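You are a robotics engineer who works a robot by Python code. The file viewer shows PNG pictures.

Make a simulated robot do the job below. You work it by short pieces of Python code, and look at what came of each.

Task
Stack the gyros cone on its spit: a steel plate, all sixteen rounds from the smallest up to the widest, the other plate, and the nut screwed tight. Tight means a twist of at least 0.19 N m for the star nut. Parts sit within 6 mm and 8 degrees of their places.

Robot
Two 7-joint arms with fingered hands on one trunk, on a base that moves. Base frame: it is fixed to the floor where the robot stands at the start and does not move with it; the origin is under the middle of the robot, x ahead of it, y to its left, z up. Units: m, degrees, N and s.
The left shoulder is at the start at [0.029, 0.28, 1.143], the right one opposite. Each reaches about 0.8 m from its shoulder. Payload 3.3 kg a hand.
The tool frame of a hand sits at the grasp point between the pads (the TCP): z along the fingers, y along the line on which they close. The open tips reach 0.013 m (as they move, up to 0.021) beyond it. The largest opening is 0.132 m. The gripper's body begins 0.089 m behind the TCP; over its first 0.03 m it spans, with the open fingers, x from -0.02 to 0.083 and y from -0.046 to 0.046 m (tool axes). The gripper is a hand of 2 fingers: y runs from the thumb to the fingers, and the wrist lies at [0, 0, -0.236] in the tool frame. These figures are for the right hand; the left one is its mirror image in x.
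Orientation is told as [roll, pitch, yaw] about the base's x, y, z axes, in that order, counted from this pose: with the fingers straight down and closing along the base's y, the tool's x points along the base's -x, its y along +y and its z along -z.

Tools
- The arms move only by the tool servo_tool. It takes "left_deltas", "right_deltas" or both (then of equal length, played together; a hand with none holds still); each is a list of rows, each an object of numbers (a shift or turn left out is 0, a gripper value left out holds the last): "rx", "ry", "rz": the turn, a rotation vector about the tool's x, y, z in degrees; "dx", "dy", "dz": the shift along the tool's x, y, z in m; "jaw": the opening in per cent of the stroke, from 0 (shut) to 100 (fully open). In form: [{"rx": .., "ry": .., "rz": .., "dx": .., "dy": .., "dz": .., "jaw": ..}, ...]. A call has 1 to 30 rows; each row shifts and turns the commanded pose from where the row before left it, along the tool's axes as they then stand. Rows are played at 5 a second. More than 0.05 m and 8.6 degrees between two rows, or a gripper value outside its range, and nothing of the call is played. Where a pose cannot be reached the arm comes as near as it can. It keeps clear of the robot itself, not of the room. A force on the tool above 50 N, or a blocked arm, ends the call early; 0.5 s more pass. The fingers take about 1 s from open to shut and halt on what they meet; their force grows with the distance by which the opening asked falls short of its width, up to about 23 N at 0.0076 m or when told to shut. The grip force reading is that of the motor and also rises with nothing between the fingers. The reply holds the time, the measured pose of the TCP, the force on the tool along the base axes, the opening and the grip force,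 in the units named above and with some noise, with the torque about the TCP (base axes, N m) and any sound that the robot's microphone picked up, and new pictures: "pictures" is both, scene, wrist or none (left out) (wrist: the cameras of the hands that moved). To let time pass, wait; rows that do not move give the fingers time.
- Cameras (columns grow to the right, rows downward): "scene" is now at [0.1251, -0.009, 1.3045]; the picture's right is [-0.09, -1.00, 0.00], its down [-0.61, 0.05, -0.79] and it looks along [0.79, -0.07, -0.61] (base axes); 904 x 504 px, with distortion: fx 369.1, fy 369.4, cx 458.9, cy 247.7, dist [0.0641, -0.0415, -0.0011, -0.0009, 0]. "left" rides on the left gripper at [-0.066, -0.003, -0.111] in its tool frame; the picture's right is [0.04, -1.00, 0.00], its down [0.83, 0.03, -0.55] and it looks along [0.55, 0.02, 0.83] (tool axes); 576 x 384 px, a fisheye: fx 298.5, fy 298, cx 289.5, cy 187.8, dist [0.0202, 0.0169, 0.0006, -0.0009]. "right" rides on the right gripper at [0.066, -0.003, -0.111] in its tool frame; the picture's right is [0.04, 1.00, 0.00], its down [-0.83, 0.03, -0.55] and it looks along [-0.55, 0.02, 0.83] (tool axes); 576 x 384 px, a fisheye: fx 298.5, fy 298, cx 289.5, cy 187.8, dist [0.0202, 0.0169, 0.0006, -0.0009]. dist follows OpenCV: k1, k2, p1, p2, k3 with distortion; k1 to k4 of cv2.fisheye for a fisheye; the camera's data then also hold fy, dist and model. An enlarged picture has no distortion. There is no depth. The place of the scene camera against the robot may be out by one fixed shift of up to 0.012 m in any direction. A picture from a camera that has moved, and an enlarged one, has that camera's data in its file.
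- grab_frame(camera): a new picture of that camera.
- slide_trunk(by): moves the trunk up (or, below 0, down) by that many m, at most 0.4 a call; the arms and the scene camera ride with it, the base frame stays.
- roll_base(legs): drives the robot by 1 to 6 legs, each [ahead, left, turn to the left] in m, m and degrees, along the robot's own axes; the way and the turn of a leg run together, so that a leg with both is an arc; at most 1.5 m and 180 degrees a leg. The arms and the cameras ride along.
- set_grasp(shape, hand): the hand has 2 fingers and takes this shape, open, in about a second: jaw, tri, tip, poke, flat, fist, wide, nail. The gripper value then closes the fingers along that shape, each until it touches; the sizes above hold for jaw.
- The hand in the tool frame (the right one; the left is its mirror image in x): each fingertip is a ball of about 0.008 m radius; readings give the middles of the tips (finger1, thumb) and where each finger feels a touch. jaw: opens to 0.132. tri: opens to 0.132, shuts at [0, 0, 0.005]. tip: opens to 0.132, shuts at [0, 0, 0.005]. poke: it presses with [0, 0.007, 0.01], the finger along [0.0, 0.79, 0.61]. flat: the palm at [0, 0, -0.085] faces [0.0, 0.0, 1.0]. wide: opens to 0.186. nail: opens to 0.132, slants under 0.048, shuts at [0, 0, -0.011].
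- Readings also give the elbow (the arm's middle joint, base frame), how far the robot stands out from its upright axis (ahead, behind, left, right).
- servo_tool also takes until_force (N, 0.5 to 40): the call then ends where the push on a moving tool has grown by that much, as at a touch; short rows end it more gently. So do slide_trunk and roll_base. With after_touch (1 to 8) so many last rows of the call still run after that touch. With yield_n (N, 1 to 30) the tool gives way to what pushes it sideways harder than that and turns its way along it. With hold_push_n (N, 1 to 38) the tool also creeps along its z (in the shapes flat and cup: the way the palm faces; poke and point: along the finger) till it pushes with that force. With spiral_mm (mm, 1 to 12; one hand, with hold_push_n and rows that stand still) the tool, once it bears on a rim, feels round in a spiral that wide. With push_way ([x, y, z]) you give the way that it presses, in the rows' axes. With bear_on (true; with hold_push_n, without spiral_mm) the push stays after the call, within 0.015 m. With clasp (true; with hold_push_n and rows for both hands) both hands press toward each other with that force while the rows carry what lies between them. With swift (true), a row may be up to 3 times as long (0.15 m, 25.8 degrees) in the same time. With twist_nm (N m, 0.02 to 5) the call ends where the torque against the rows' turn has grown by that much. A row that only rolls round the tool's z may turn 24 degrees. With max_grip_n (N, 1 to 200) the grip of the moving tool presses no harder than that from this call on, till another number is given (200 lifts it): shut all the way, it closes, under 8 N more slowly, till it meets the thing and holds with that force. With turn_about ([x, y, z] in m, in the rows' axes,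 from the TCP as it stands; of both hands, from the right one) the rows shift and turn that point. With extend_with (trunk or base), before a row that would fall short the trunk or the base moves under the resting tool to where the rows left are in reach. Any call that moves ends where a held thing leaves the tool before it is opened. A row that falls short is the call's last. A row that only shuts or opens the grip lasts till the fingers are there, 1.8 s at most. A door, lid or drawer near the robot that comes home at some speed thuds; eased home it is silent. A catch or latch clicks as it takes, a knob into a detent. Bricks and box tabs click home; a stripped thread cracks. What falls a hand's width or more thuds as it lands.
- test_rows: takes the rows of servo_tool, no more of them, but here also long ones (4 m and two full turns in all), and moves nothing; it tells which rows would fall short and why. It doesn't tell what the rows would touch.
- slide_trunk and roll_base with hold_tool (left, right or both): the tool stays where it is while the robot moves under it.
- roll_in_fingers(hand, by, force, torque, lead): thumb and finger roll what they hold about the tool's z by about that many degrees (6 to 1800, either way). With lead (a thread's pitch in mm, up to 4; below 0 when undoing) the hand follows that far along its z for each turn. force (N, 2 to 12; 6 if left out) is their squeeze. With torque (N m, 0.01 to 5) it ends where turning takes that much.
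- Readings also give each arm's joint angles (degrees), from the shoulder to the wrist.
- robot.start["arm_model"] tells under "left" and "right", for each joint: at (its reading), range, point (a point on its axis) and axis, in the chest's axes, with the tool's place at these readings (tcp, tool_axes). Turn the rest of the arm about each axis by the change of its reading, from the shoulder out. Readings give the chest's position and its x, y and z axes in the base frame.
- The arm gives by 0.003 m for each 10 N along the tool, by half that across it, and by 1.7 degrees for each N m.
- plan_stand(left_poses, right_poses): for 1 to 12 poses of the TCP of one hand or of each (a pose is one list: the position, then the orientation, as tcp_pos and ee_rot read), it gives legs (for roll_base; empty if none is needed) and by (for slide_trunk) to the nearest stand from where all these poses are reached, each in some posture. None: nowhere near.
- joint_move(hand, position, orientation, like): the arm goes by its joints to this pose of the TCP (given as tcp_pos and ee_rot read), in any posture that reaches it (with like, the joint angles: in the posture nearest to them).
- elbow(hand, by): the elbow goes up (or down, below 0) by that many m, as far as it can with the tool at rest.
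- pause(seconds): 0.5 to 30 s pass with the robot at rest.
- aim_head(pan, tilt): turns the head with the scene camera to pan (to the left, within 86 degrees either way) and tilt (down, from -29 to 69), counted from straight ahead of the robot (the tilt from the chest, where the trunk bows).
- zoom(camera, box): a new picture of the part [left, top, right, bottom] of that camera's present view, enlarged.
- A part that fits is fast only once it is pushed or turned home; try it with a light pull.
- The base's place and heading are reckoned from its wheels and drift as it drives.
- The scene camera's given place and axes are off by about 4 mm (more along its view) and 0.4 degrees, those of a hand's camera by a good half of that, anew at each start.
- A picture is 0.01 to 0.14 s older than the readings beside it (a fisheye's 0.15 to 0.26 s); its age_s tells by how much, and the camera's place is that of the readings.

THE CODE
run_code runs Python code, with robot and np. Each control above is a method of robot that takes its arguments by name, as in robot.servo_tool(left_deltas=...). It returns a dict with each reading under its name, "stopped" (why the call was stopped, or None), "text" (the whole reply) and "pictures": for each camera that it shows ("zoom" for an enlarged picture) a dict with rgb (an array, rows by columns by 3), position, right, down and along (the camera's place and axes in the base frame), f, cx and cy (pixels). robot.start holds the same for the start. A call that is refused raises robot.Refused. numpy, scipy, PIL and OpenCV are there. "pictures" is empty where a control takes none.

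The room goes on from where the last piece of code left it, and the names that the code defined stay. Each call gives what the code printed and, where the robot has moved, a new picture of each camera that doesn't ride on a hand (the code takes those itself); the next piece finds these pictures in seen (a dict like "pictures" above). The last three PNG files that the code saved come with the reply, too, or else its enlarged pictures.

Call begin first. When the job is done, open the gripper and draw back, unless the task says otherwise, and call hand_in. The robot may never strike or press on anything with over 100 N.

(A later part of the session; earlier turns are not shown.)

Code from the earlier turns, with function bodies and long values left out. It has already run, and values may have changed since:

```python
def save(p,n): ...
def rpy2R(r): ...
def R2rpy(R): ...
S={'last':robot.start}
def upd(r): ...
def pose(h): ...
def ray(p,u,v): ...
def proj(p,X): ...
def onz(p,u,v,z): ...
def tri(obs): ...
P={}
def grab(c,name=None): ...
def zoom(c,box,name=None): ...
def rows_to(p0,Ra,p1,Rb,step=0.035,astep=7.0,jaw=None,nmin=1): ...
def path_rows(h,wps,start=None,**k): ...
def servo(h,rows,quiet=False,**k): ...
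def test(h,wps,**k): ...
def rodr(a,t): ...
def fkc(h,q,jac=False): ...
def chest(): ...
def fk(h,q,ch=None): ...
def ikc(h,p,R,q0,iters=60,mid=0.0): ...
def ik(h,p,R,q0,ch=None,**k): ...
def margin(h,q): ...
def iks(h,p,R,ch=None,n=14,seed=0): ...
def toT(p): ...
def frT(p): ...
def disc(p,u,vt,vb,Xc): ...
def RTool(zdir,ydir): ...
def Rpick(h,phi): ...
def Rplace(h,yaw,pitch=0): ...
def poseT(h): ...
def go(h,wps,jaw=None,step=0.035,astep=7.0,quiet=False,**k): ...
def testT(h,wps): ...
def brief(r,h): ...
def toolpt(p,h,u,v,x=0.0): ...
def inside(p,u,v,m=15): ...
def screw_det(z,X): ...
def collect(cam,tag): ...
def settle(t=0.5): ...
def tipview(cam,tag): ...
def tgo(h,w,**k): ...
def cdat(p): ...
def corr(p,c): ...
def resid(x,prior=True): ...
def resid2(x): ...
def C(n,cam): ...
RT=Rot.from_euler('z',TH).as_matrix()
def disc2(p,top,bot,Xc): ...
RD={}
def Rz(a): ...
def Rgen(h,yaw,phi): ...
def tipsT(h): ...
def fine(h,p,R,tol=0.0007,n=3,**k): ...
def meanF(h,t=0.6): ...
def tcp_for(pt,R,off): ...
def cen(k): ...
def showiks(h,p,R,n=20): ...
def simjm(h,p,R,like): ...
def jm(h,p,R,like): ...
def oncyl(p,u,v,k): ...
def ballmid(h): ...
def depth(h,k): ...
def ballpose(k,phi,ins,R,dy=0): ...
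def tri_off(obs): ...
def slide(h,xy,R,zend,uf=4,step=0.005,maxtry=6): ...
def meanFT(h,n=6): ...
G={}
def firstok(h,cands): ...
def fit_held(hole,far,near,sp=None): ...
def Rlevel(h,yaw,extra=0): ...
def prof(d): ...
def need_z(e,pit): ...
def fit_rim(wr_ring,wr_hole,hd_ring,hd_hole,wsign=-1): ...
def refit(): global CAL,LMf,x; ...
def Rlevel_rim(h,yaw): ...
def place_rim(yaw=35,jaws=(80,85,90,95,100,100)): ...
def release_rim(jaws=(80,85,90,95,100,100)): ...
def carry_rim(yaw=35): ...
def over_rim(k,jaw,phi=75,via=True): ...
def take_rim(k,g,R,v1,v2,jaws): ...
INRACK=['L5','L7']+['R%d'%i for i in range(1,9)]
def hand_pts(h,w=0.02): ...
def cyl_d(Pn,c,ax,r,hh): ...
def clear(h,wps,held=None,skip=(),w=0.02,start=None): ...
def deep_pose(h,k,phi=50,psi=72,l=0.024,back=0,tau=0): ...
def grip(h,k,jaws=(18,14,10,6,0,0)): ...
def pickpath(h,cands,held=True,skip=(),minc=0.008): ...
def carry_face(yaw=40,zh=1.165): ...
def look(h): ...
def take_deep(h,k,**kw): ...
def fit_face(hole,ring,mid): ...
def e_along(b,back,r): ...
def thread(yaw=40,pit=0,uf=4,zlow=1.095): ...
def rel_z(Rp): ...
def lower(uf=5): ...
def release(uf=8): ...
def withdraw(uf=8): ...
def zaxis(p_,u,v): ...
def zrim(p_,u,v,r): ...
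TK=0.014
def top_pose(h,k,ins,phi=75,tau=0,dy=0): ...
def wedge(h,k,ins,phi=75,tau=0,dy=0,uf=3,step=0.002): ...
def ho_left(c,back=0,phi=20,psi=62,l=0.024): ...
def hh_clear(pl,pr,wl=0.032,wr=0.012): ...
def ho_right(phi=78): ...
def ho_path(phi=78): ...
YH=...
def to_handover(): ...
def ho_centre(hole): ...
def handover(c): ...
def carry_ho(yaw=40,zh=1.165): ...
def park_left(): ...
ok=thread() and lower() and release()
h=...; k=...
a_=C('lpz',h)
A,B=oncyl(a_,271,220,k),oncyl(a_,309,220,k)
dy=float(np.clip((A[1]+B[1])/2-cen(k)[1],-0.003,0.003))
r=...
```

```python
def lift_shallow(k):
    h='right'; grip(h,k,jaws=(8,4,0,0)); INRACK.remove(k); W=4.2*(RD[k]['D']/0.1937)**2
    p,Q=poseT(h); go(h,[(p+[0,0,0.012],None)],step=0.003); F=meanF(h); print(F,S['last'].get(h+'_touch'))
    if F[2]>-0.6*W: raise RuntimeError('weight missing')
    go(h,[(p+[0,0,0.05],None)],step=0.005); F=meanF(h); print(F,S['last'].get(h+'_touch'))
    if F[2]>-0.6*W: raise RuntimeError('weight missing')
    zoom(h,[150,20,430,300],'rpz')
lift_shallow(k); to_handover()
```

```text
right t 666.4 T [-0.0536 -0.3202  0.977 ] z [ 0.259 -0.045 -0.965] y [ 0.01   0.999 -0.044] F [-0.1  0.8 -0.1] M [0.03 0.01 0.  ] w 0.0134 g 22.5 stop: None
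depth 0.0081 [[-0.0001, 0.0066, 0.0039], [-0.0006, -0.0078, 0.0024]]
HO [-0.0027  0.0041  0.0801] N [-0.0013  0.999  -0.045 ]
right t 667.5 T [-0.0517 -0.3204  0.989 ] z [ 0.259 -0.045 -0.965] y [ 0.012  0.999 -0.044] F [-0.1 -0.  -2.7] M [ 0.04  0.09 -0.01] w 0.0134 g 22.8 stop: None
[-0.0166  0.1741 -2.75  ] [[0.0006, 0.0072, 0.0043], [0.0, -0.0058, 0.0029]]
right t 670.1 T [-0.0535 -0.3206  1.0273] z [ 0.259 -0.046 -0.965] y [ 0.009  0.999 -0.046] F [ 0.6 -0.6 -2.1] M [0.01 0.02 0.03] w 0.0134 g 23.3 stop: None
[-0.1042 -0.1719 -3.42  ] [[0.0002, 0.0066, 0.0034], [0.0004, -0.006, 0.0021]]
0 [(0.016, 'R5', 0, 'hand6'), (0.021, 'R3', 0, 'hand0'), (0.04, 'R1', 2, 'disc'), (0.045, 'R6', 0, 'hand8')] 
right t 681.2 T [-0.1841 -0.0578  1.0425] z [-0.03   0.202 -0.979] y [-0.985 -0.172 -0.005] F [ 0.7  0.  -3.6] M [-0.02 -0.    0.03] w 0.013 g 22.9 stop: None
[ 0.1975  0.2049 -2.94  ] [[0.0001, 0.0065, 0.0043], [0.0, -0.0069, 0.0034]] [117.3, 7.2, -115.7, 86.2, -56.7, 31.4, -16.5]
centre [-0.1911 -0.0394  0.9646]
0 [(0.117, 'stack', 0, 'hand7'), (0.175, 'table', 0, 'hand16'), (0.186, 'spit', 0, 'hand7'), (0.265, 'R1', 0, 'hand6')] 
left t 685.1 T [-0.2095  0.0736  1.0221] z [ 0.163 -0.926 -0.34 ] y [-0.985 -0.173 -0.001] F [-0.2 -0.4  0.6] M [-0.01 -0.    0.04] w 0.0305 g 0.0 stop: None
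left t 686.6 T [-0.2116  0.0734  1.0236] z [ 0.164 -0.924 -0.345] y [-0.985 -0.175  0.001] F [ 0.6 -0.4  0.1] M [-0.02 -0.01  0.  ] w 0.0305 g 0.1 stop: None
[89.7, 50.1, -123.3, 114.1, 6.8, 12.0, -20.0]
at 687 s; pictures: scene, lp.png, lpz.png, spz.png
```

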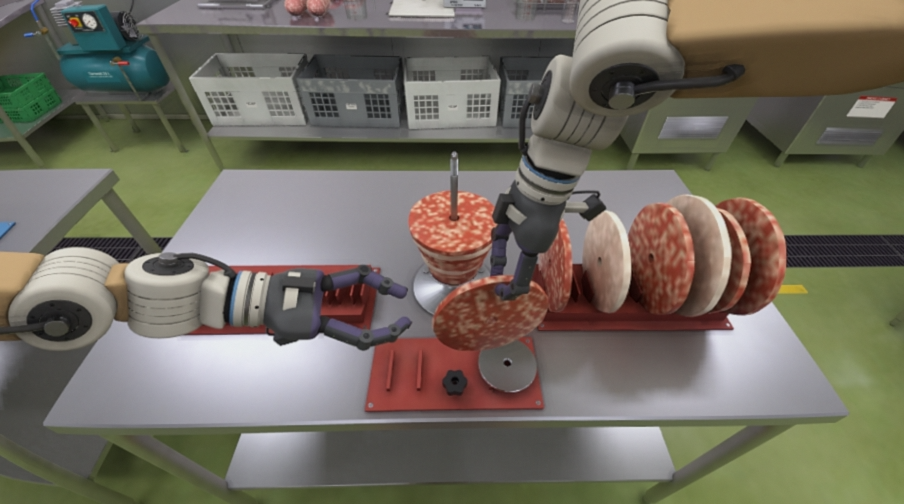

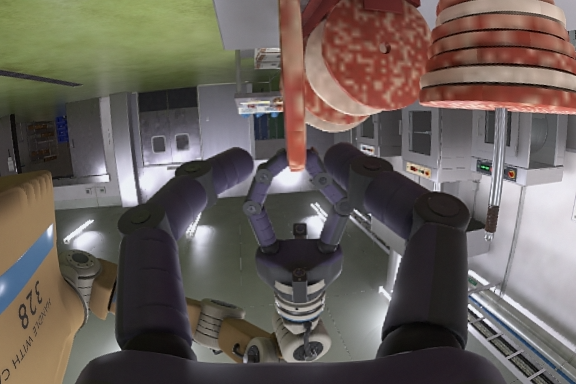

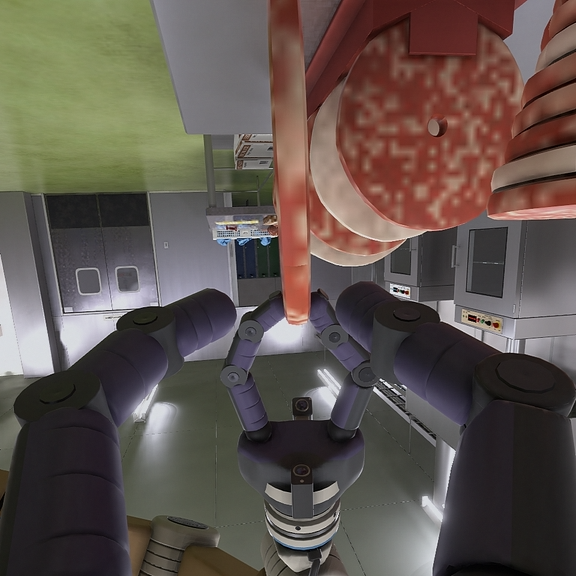

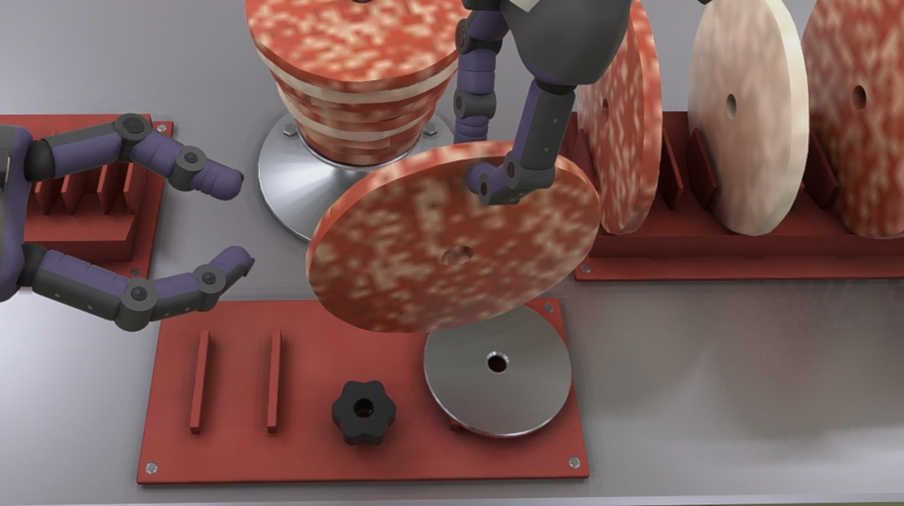

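```python
def ho_centre(hole):
    p,Q=poseT('right'); bb=ballmid('right'); HO=G['HO'].copy(); HO[1]=(Q.T@(bb-p))[1]; c0=p+Q@HO; L=np.linalg.norm(c0-bb)
    u=np.array([np.cos(np.radians(YH)),-np.sin(np.radians(YH)),0]); n=np.array([-np.sin(np.radians(YH)),-np.cos(np.radians(YH)),0]); b_=C('spz','scene'); best=None
    for t in np.radians(np.arange(-30,30,0.5)):
        c=bb+L*(np.sin(t)*u-np.cos(t)*np.array([0,0,1.])); e=abs(proj(b_,frT(c+n*TK/2))[0][0]-hole[0])
        if best is None or e<best[0]: best=(e,c,np.degrees(t))
    print('pred',c0,'seen',best,proj(b_,frT(best[1]+n*TK/2))); return best[1]
def right_away():
    w=pickpath('right',[[([-0.19,-0.16,1.13],Rgen('right',70,75)),([-0.12,-0.30,1.12],Rgen('right',15,68))]],held=False); r=go('right',w); print(r['right_joint angles'])
    if r['stopped']: raise RuntimeError
c=ho_centre((457,254)); handover(c); right_away(); carry_ho()
```

```text
pred [-0.1859 -0.0377  0.9642] seen (np.float64(0.5007586856820581), array([-0.1838, -0.0518,  0.9621]), np.float64(-3.0000000000000004)) [[457.5008 254.9753]]
(0.041, (np.int64(0), np.int64(0)))
left t 691.8 T [-0.188  -0.036   0.9853] z [ 0.162 -0.923 -0.349] y [-0.985 -0.174  0.001] F [-0.2 -0.6  0.2] M [-0.05  0.   -0.01] w 0.0305 g 0.1 stop: None
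left t 692.2 T [-0.1865 -0.0362  0.9855] z [ 0.162 -0.927 -0.339] y [-0.985 -0.171 -0.004] F [-0.1  1.2  0.4] M [ 0.01 -0.04 -0.03] w 0.0305 g 0.1 stop: None
left t 694.1 T [-0.1867 -0.0364  0.9854] z [ 0.162 -0.927 -0.339] y [-0.985 -0.171 -0.004] F [-0.3 -0.8 -0.1] M [0.   0.   0.03] w 0.0154 g 22.9 stop: None
[[0.0001, 0.0071, 0.0026], [-0.0005, -0.0061, 0.0028]]
right t 694.1 T [-0.1835 -0.0571  1.0422] z [-0.029  0.203 -0.979] y [-0.985 -0.172 -0.007] F [ 0.3 -0.6 -3.1] M [-0.02 -0.06  0.01] w 0.0129 g 23.0 stop: None
HO [-0.0166 -0.0006  0.0227]
right t 696.1 T [-0.1853 -0.0588  1.0415] z [-0.03   0.202 -0.979] y [-0.985 -0.172 -0.005] F [0.2 0.9 0.8] M [ 0.01  0.02 -0.03] w 0.0329 g 0.2 stop: None
[ 0.1516  0.2711 -0.32  ] [0.0825 0.3817 0.02  ]
right t 699.3 T [-0.1848 -0.0683  1.0864] z [-0.03   0.202 -0.979] y [-0.985 -0.172 -0.005] F [ 0.2 -1.1 -0.8] M [ 0.01  0.06 -0.07] w 0.0333 g 0.0 stop: None
0 [(0.115, 'R5', 1, 'hand6'), (0.126, 'R3', 1, 'hand0'), (0.126, 'R6', 1, 'hand6'), (0.126, 'stack', 0, 'hand6')] 
right t 702.4 T [-0.1166 -0.3014  1.1196] z [ 0.355  0.104 -0.929] y [-0.264  0.964  0.006] F [ 0.8 -0.5 -0.3] M [ 0.01 -0.02 -0.05] w 0.0333 g 0.0 stop: None
[127.4, 43.8, -113.6, 98.6, -70.6, 12.8, 39.5]
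0 [(0.024, 'spit', 3, 'hand7'), (0.058, 'stack', 0, 'hand9'), (0.066, 'R1', 0, 'disc'), (0.074, 'table', 0, 'disc')] 
left t 712.9 T [-0.0065  0.0292  1.1653] z [ 0.765 -0.644  0.002] y [-0.     0.002  1.   ] F [ 0.4  0.5 -3. ] M [0.08 0.01 0.  ] w 0.0147 g 22.9 stop: None
[-0.0108  0.3487 -3.48  ] [[-0.0003, 0.0071, 0.0032], [-0.0009, -0.0071, 0.0033]] [81.4, 31.9, -100.8, 99.1, 20.0, -27.1, 78.3]
at 714 s; pictures: scene, lp.png, lpz.png, spz.png
```

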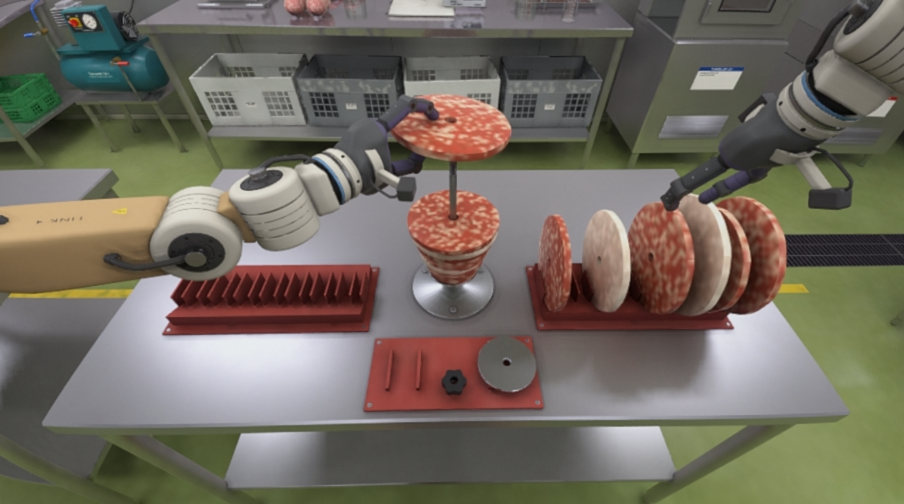

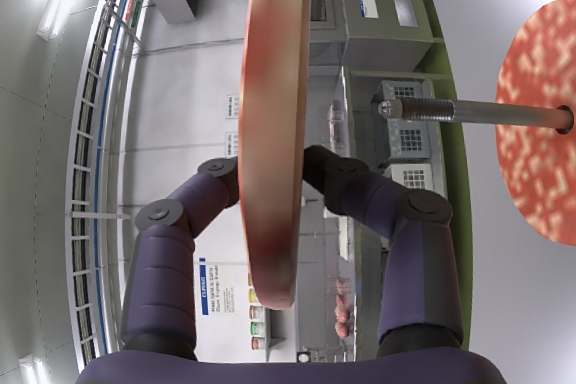

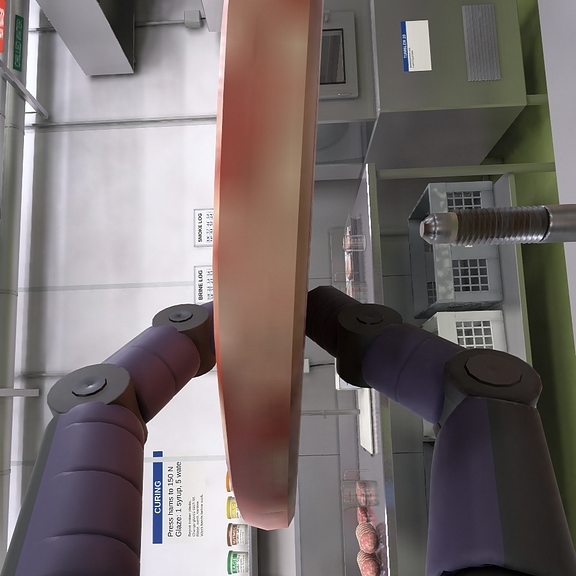

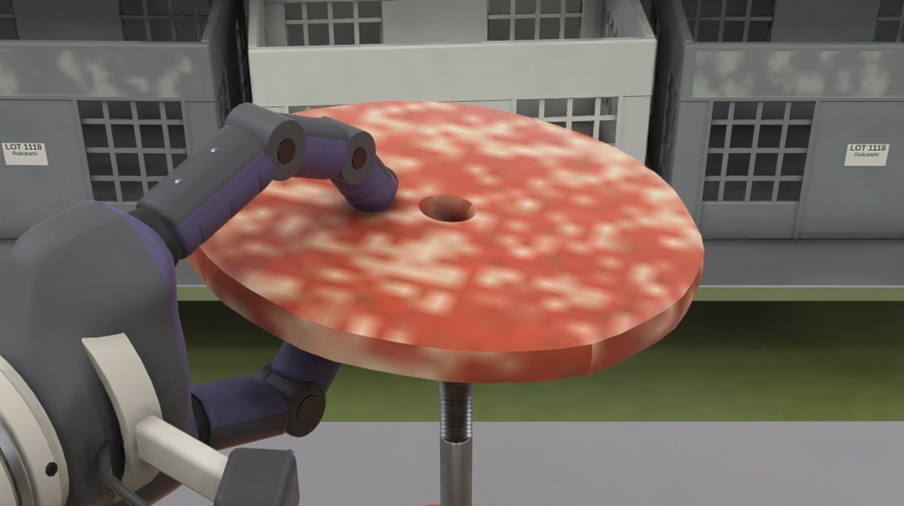

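```python
fit_face((447,208),[(410,101),(500,351),(200,248),(703,245)],[(273,20),(264,200),(259,400)])
ok=thread() and lower() and release(); print(ok)
def pre_deep(h,k,jaw=24,**kw):
    pre=deep_pose(h,k,back=RD[k]['D']/2+0.005,**kw); p,Q=poseT(h)
    w=pickpath(h,[[pre],[(np.r_[pre[0][:2]-[0.02,0],max(p[2],1.09)],pre[1]),pre],[(p+[-0.03,-0.05,0.05],None),(np.r_[pre[0][:2]-[0.02,0],1.10],pre[1]),pre]],held=False)
    print(clear(h,[deep_pose(h,k,**kw)],skip=(k,),w=0.032,start=pre),testT(h,w+[deep_pose(h,k,**kw)])[:120])
    r=go(h,w,jaw=jaw)
    if r['stopped']: raise RuntimeError
    fine(h,*pre); print(S['last'][h+'_joint angles'],tipsT(h)); zoom(h,[150,0,430,280],'rpz')
if ok:
    P['stk']=P['lpz']; save(P['stk'],'stk.png'); park_left()
    k='R1'; h='right'; pre_deep(h,k)
```

```text
centre [0.0001 0.0034 1.1631] tilt 5.8 HO [-0.0154 -0.0022  0.0216] was [-0.0166 -0.0006  0.0227] N [-0.0638  0.9945  0.0826] [-0.3  0.8  0.1  0.3  1.1  0.5  0.1  0.3  0.1  0.5 -1.2]
left t 714.9 T [-0.007   0.0262  1.1394] z [ 0.762 -0.647 -0.002] y [ 0.    -0.002  1.   ] F [ 0.3  0.6 -3.6] M [0.09 0.   0.03] w 0.0142 g 22.9 stop: None
  slide [-0.008   0.0257  1.0967] [ 0.7  0.5 -2.5] 
e 0.06278812181564634 pit -0.0 z 1.048
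  slide [-0.0043  0.0264  1.0496] [-1.1 -0.  -3.2] 
open [[0.0021, 0.0075, 0.0028], [-0.0023, -0.0101, 0.0048]] [ 1.2  1.  -0.9]
left t 727.3 T [-0.0703  0.0808  1.0104] z [ 0.764 -0.646  0.003] y [-0.004  0.001  1.   ] F [ 0.  -0.2 -0.4] M [ 0.01 -0.04 -0.02] w 0.0185 g 0.1 stop: None
None []
{'z': 1.005, 'r': 0.08484998417576542, 'n': 10}
True
left t 731.0 T [-0.189   0.1972  1.0603] z [ 0.408 -0.874 -0.262] y [ 0.108 -0.239  0.965] F [ 0.  -0.1 -0.4] M [-0.02 -0.   -0.02] w 0.0196 g 0.1 stop: None
[87.2, 75.1, -117.8, 118.7, 5.7, 18.0, 67.7]
0 [(0.022, 'R1', 0, 'hand0'), (0.052, 'R3', 0, 'hand6'), (0.093, 'stack', 0, 'hand1'), (0.104, 'R5', 0, 'hand7')] 
[(0.026, 'R3', 0, 'hand9'), (0.057, 'stack', 0, 'hand3'), (0.119, 'R5', 0, 'hand9'), (0.119, 'table', 0, 'hand0')] every row is in reach
right fingertips at the last pose, as now bent (base frame): [[0.947, -0.154, 0.926], [0.969, -0.2
right t 733.1 T [-0.0985 -0.1849  1.0004] z [ 0.639 -0.003 -0.769] y [0.006 1.    0.001] F [0.2 0.5 0.5] M [ 0.03 -0.03  0.  ] w 0.0318 g 0.1 stop: None
right t 735.3 T [-0.101  -0.1855  1.0042] z [ 0.641  0.004 -0.767] y [-0.004  1.     0.001] F [ 0.3  0.4 -0.9] M [ 0.01 -0.03 -0.02] w 0.0318 g 0.1 stop: None
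[107.6, 24.1, -116.8, 113.3, -62.7, -33.4, 84.9] [[-0.098  -0.1618  0.9999]
 [-0.0976 -0.2096  1.0003]]
at 735 s; pictures: scene, spz.png, stk.png, rpz.png
```

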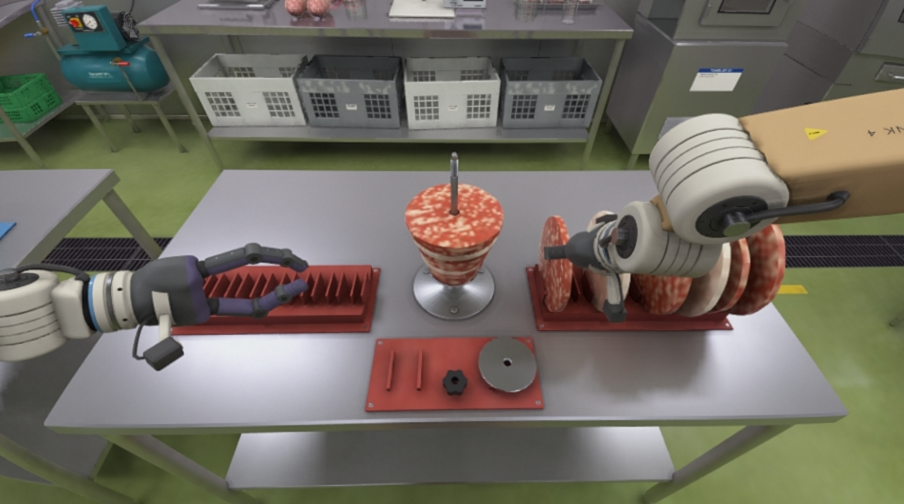

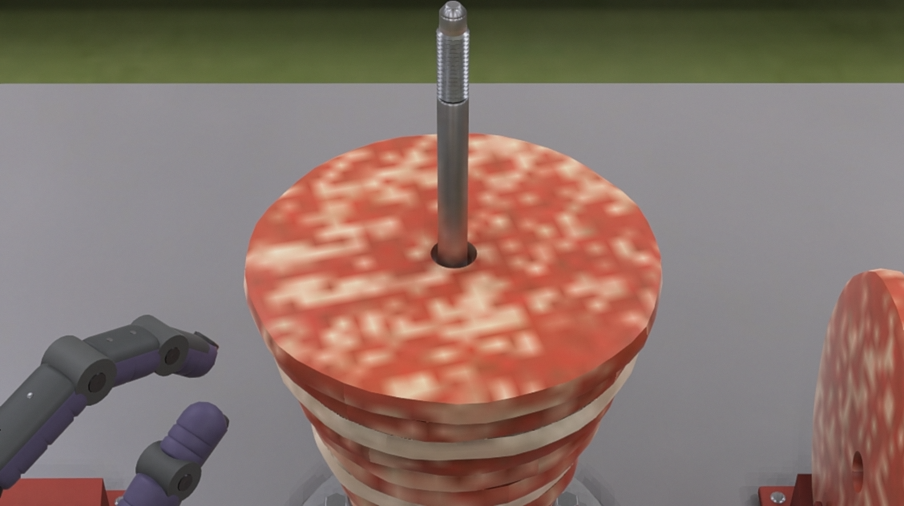

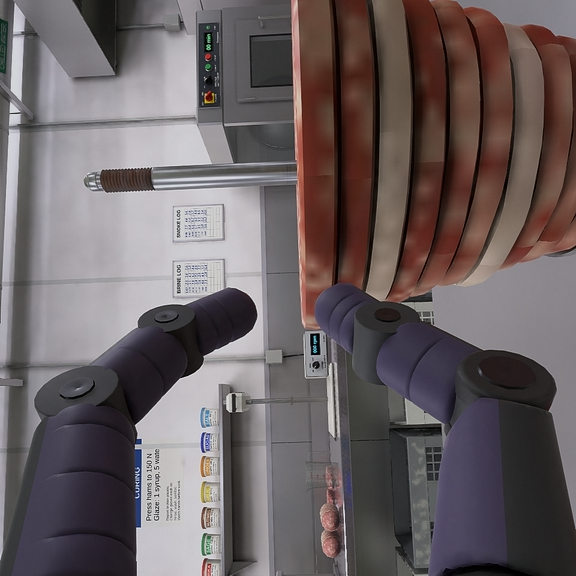

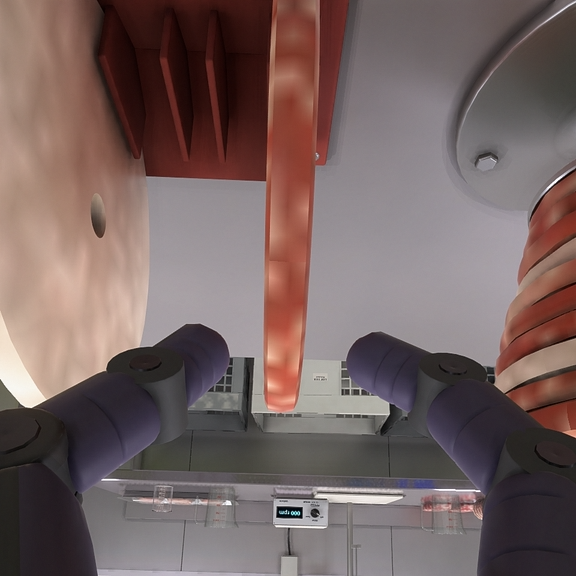

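```python
take_deep(h,k); carry_face()
```

```text
right t 739.5 T [-0.0389 -0.1842  0.9297] z [ 0.641  0.004 -0.767] y [-0.004  1.     0.001] F [-0.4 -0.1 -0.7] M [ 0.01  0.   -0.01] w 0.0318 g 0.1 stop: None
right t 740.9 T [-0.0401 -0.1839  0.932 ] z [ 0.64  -0.005 -0.768] y [ 0.004  1.    -0.003] F [-0.4 -0.1  0.2] M [ 0.01  0.02 -0.02] w 0.0318 g 0.0 stop: None
right t 743.0 T [-0.0399 -0.184   0.9315] z [ 0.64  -0.004 -0.768] y [ 0.003  1.    -0.003] F [ 0.4 -0.2  0. ] M [-0.01 -0.    0.01] w 0.0144 g 23.1 stop: None
depth 0.063 [[-0.0006, 0.0062, 0.0032], [0.0005, -0.0081, 0.0034]]
HO [ 0.0099 -0.0009  0.027 ] N [ 0.0003  1.     -0.0037]
right t 746.1 T [-0.0405 -0.1833  0.9914] z [ 0.647 -0.003 -0.763] y [ 0.     1.    -0.004] F [-0.3  0.6 -4.6] M [ 0.01  0.06 -0.01] w 0.0144 g 23.5 stop: None
[ 0.2051  0.0351 -3.64  ] [[-0.0002, 0.0059, 0.0035], [-0.0001, -0.0083, 0.0035]]
0 [(0.024, 'spit', 3, 'hand6'), (0.04, 'R3', 0, 'hand9'), (0.05, 'stack', 1, 'disc'), (0.073, 'table', 0, 'disc')] 
right t 758.0 T [-0.0134 -0.0262  1.1685] z [ 0.765  0.644 -0.007] y [ 0.01  -0.001  1.   ] F [ 0.2  0.8 -3.6] M [-0.1   0.03  0.  ] w 0.0132 g 23.0 stop: None
[-0.2342  0.0897 -3.67  ] [[0.0001, 0.0064, 0.003], [0.0002, -0.0085, 0.004]] [76.1, 33.5, -92.9, 99.3, 14.9, -23.3, 75.4]
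at 759 s; pictures: scene, lp.png, lpz.png, spz.png
```

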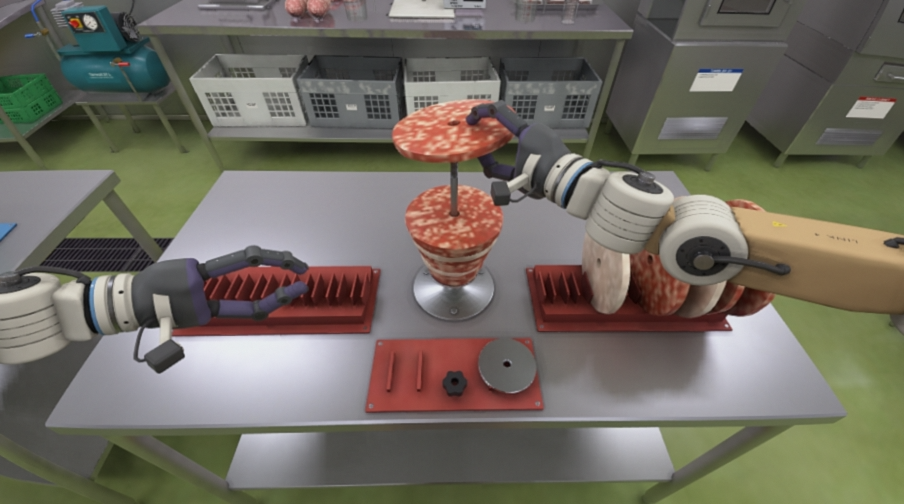

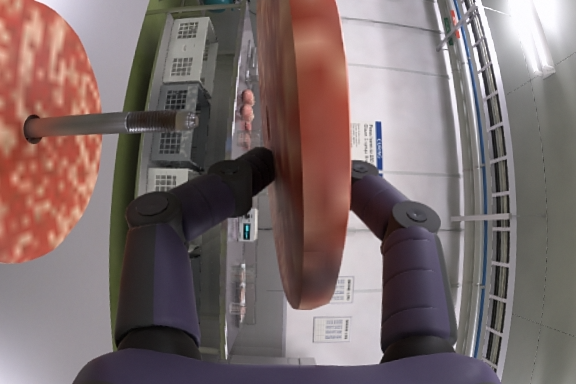

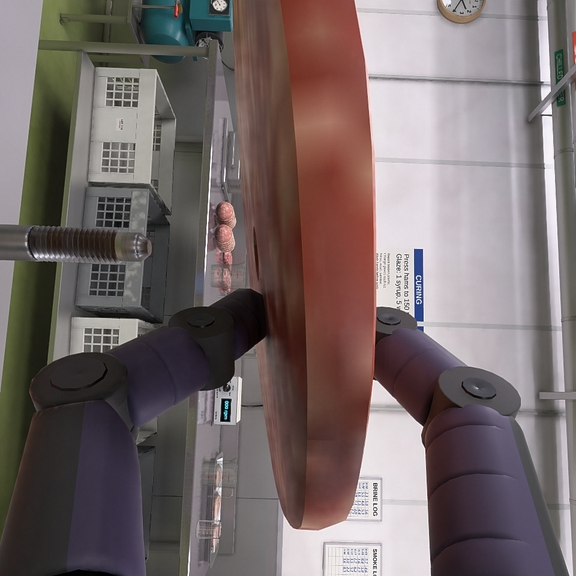

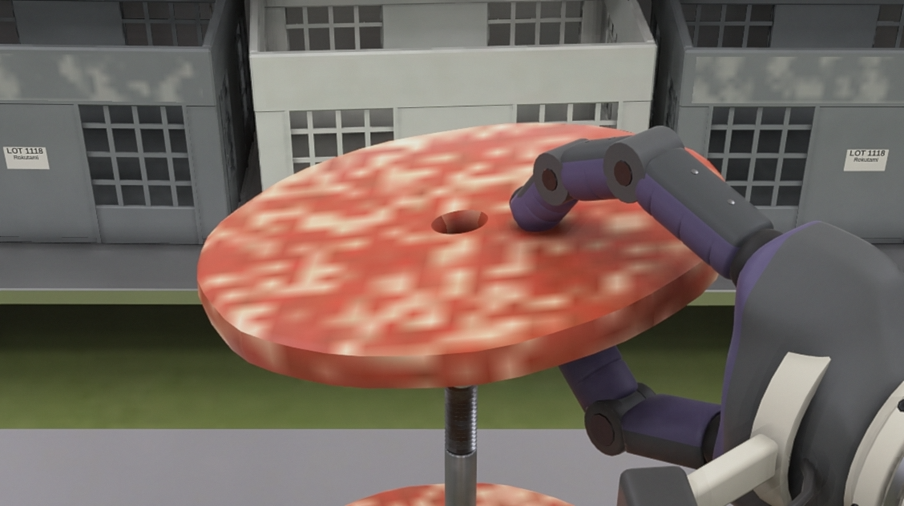

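```python
fit_face((459,222),[(540,123),(390,356),(198,270),(600,317)],[(320,30),(338,220),(336,420)])
Rp=Rplace(h,40); zt=rel_z(Rp); t=tcp_for([0,0,1.1],Rp,G['HO']); back=-(RT.T@Rp)[:,2]
print(zt,clear(h,[(np.r_[t[:2],zt],Rp),(np.r_[t[:2],zt-0.04]+back*0.11,Rp)],skip=('spit','stack')))
a_=C('lpz',h); print([zaxis(a_,*px) for px in ((151,247),(28,242))])
```

```text
centre [ 0.0007 -0.0004  1.1636] tilt 8.4 HO [ 0.0108 -0.0046  0.027 ] was [ 0.0099 -0.0009  0.027 ] N [0.052  0.9899 0.1321] [-0.4  0.6 -0.1 -0.3  0.7 -0.4  0.1 -0.2  0.4 -0.1 -0.3]
1.0619999999999998 [(0.1, 'R3', 1, 'hand13'), (0.15, 'R5', 1, 'hand14'), (0.166, 'table', 1, 'hand9'), (0.174, 'R6', 1, 'hand15')]
[array([-0.0003,  0.0008,  1.1203]), array([-0.0003,  0.001 ,  1.0783])]
at 759 s; pictures: none, as the robot has not moved
```

```python
ok=thread() and lower() and release(); print(ok)
if ok:
    P['stk']=P['lpz']; save(P['stk'],'stk.png')
    p,Q=poseT(h); tgo(h,[(p+[-0.02,-0.04,0.06],None)])
    k='R3'; pre_deep(h,k)
```

```text
right t 760.8 T [-0.0136 -0.0253  1.1403] z [ 0.765  0.644 -0.003] y [ 0.005 -0.     1.   ] F [ 0.9 -0.1 -3.5] M [-0.14  0.02  0.  ] w 0.0131 g 23.3 stop: None
  slide [-0.0138 -0.025   1.0979] [ 0.3 -0.9 -3.3] 
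e 0.06239261651190908 pit -0.0 z 1.0619999999999998
  slide [-0.0147 -0.025   1.0625] [ 0.5 -0.3 -3.6] 
open [[-0.0018, 0.0068, 0.0018], [0.0012, -0.0102, 0.0057]] [-0.8 -2.3 -1.8]
right t 772.2 T [-0.0794 -0.0808  1.0267] z [0.766 0.643 0.002] y [-0.004  0.002  1.   ] F [0.3 0.3 0.1] M [-0.02  0.01 -0.01] w 0.0178 g 0.0 stop: None
None []
{'z': 1.019, 'r': 0.08885389199902637, 'n': 11}
True
right t 774.4 T [-0.1172 -0.1356  1.0872] z [0.764 0.645 0.003] y [-0.005  0.     1.   ] F [-0.6 -0.5  0.1] M [0.02 0.01 0.02] w 0.0181 g 0.1 stop: None
0 [(0.022, 'R3', 0, 'hand0'), (0.051, 'R5', 0, 'hand7'), (0.087, 'R6', 0, 'hand9'), (0.091, 'stack', 0, 'hand6')] 
[(0.027, 'R5', 0, 'hand9'), (0.073, 'R6', 0, 'hand9'), (0.119, 'R7', 0, 'hand9'), (0.123, 'table', 0, 'hand0')] every row is in reach
right fingertips at the last pose, as now bent (base frame): [[0.989, -0.245, 0.931], [1.004, -0.2
right t 777.5 T [-0.1048 -0.2768  1.0103] z [ 0.644 -0.002 -0.765] y [0.004 1.    0.   ] F [-0.  -0.5 -0.2] M [ 0.01 -0.04 -0.01] w 0.032 g 0.1 stop: None
right t 779.2 T [-0.1038 -0.2764  1.0087] z [ 0.641  0.    -0.767] y [-0.002  1.    -0.001] F [-0.5  0.  -0.1] M [ 0.   -0.01  0.02] w 0.032 g 0.1 stop: None
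[104.7, 46.0, -112.0, 117.0, -58.6, -33.5, 63.8] [[-0.101  -0.2518  1.0053]
 [-0.1007 -0.3014  1.0044]]
at 779 s; pictures: scene, spz.png, stk.png, rpz.png
```

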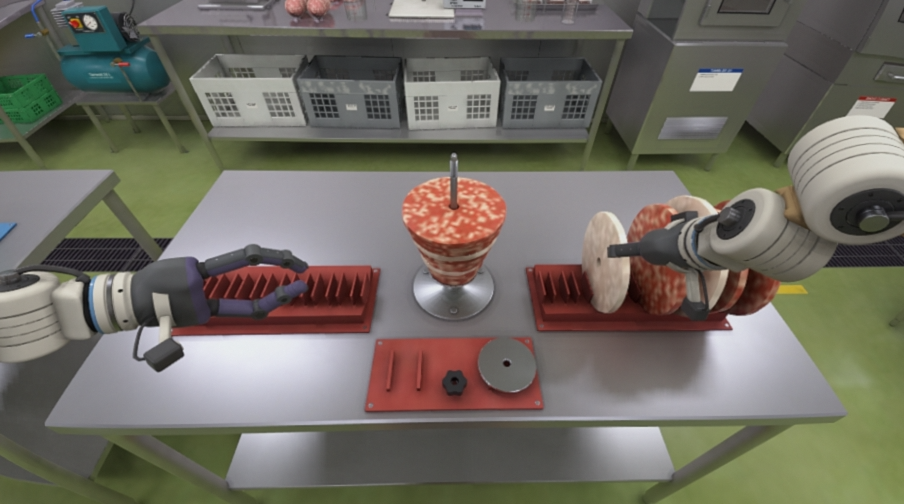

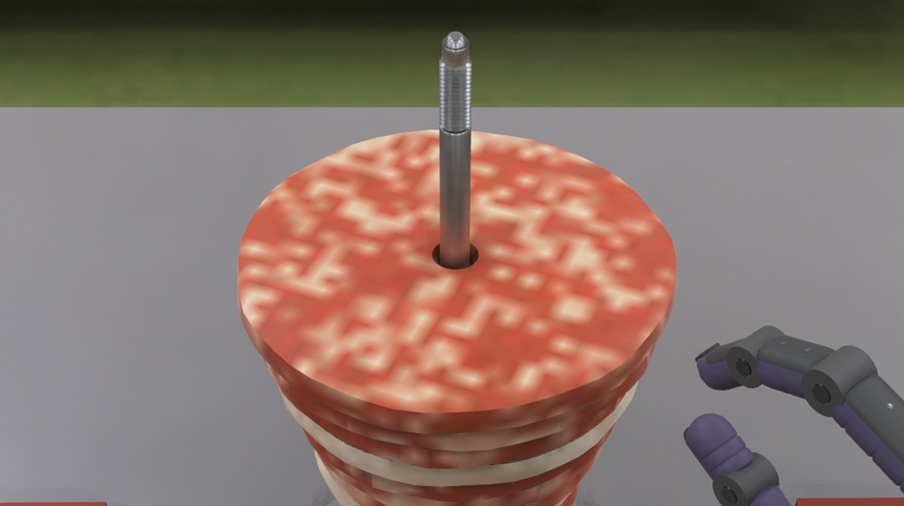

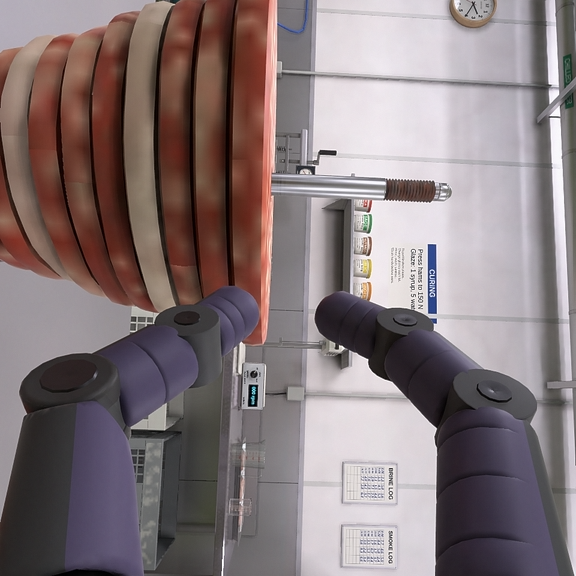

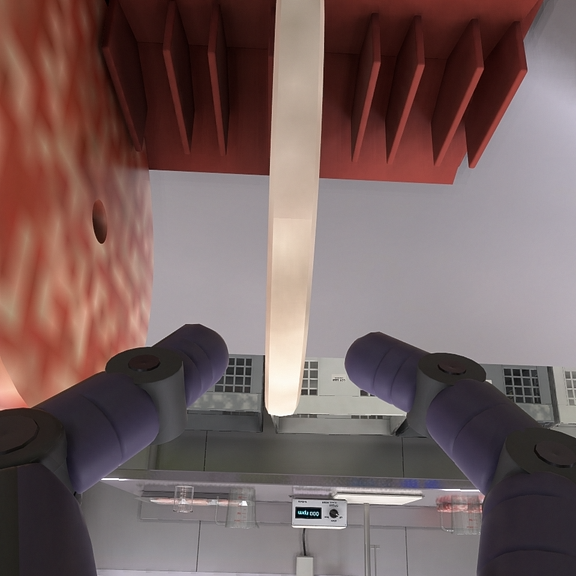

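```python
a_=C('stk',h); print([zaxis(a_,*px) for px in ((271,185),(451,192))])
take_deep(h,k); carry_face()
```

```text
[array([ 0.0005, -0.001 ,  1.0195]), array([ 0.0002, -0.0003,  1.1223])]
right t 783.7 T [-0.0366 -0.2757  0.9373] z [ 0.64   0.    -0.768] y [-0.002  1.    -0.001] F [-0.3  0.  -0.3] M [0.02 0.04 0.02] w 0.032 g 0.0 stop: None
right t 785.5 T [-0.0413 -0.2777  0.9363] z [ 0.645 -0.006 -0.764] y [ 0.006  1.    -0.003] F [ 0.1 -0.6  0.3] M [-0.02 -0.   -0.03] w 0.032 g 0.0 stop: None
right t 787.3 T [-0.0412 -0.2775  0.936 ] z [ 0.645 -0.005 -0.764] y [ 0.004  1.    -0.003] F [ 0.5  0.4 -0.1] M [ 0.02 -0.02 -0.01] w 0.0184 g 22.9 stop: None
depth 0.0645 [[0.0006, 0.004, 0.0015], [0.0001, -0.0081, 0.0022]]
HO [ 0.0093 -0.0014  0.028 ] N [ 0.0016  1.     -0.0048]
right t 790.2 T [-0.0418 -0.2772  0.996 ] z [ 0.645 -0.005 -0.764] y [ 0.004  1.    -0.003] F [ 0.1 -0.4 -2.7] M [-0.01  0.05 -0.01] w 0.0181 g 22.9 stop: None
[-0.235   0.1344 -3.65  ] [[-0.0001, 0.0067, 0.0015], [0.0, -0.0078, 0.0018]]
0 [(0.025, 'spit', 3, 'hand6'), (0.033, 'R5', 0, 'hand9'), (0.074, 'table', 0, 'disc'), (0.075, 'R6', 0, 'hand9')] 
right t 802.6 T [-0.0169 -0.0246  1.1668] z [0.764 0.645 0.003] y [-0.    -0.005  1.   ] F [ 0.4 -0.3 -3.2] M [-0.12  0.05  0.01] w 0.0175 g 22.9 stop: None
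[ 0.151   0.0609 -3.62  ] [[-0.0008, 0.0061, 0.0023], [-0.0006, -0.0084, 0.0026]] [76.1, 33.4, -94.8, 99.8, 17.4, -23.6, 74.6]
at 803 s; pictures: scene, lp.png, lpz.png, spz.png
```

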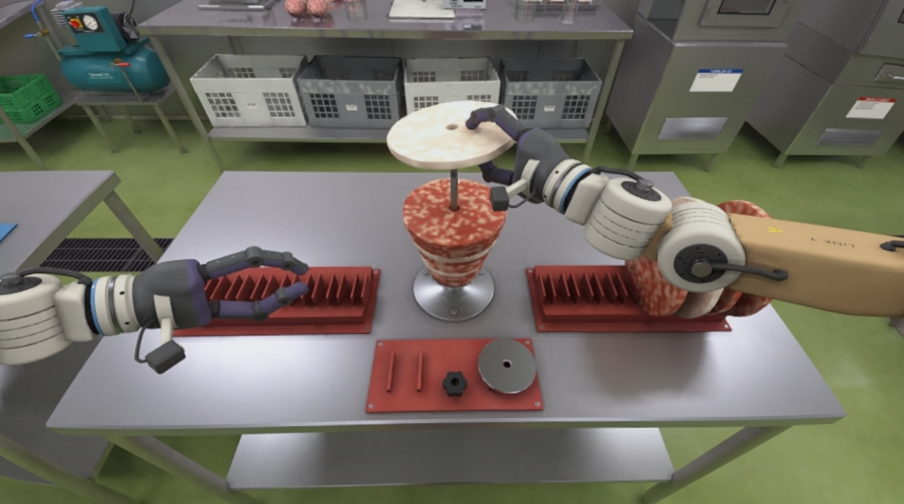

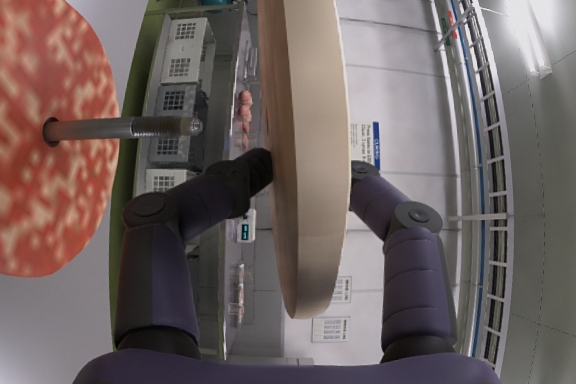

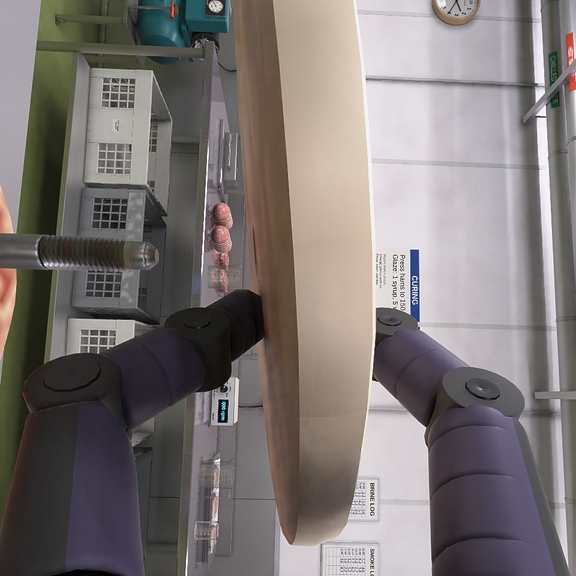

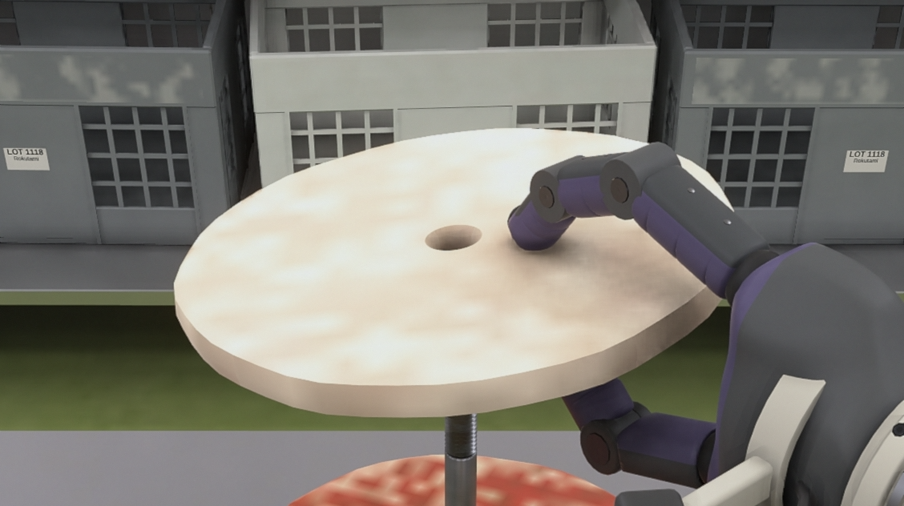

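```python
fit_face((453,237),[(530,128),(390,386),(175,290),(620,345)],[(316,30),(333,220),(333,420)])
ok=thread() and lower() and release(); print(ok)
if ok:
    P['stk']=P['lpz']; save(P['stk'],'stk.png')
    p,Q=poseT(h); tgo(h,[(p+[-0.02,-0.04,0.06],None)])
    k='R7'; pre=top_pose(h,k,-0.05,phi=73)
    w=pickpath(h,[[([-0.11,-0.30,1.11],Rgen(h,10,55)),([-0.09,-0.46,1.10],pre[1]),pre]],held=False); print(testT(h,w+[top_pose(h,k,0.02,phi=73)])[:100])
    r=go(h,w,jaw=13); fine(h,*pre); print(S['last']['right_joint angles'],tipsT(h))
    zoom(h,[150,20,430,300],'lpz')
```

```text
centre [-0.0049  0.0014  1.1626] tilt 7.3 HO [ 0.0122 -0.0044  0.0259] was [ 0.0093 -0.0014  0.028 ] N [0.0536 0.9911 0.1216] [-0.6  1.  -0.3  0.1  0.6  0.   0.9 -0.3  0.6  0.5 -1.4]
right t 805.4 T [-0.0119 -0.0265  1.1415] z [ 0.769  0.64  -0.002] y [0.001 0.001 1.   ] F [-0.  -0.1 -3.9] M [-0.06  0.06  0.01] w 0.0167 g 23.0 stop: None
  slide [-0.0123 -0.0263  1.099 ] [ 0.7 -1.2 -3.6] 
e 0.06616459378668843 pit -0.0 z 1.0759999999999998
  slide [-0.0119 -0.0262  1.0764] [-0.9 -0.6 -4.4] 
open [[-0.0018, 0.0054, 0.0025], [0.0022, -0.0111, 0.0049]] [-0.  -2.3 -1.4]
right t 816.5 T [-0.0785 -0.0837  1.0394] z [ 0.767  0.641 -0.   ] y [-0.001  0.001  1.   ] F [-0.3  0.   0.2] M [0.04 0.02 0.01] w 0.0187 g 0.1 stop: None
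None []
{'z': 1.033, 'r': 0.09285779982228731, 'n': 12}
True
right t 819.3 T [-0.1186 -0.138   1.0993] z [ 0.767  0.641 -0.   ] y [-0.001  0.001  1.   ] F [ 0.1  0.5 -0.5] M [-0.   -0.01 -0.02] w 0.0186 g 0.1 stop: None
0 [(0.025, 'R6', 2, 'hand0'), (0.032, 'R8', 2, 'hand6'), (0.043, 'R7', 2, 'hand0'), (0.069, 'R5', 2, 'hand1')] 
every row is in reach
right fingertips at the last pose, as now bent (base frame): [[1.056, -0.416, 
right t 824.7 T [-0.0724 -0.4612  1.0583] z [ 0.297 -0.001 -0.955] y [-0.003  1.    -0.002] F [-0.5 -0.2  0.1] M [ 0.01 -0.    0.02] w 0.0166 g 0.2 stop: None
right t 825.6 T [-0.075  -0.4606  1.0584] z [ 0.289  0.007 -0.957] y [0.003 1.    0.008] F [ 0.4  1.3 -0.1] M [ 0.02 -0.02  0.02] w 0.0166 g 0.0 stop: None
[115.2, 44.0, -120.3, 61.4, -70.1, 17.1, 18.3] [[-0.0738 -0.4449  1.0532]
 [-0.0733 -0.4773  1.0535]]
at 826 s; pictures: scene, spz.png, stk.png, lpz.png
```

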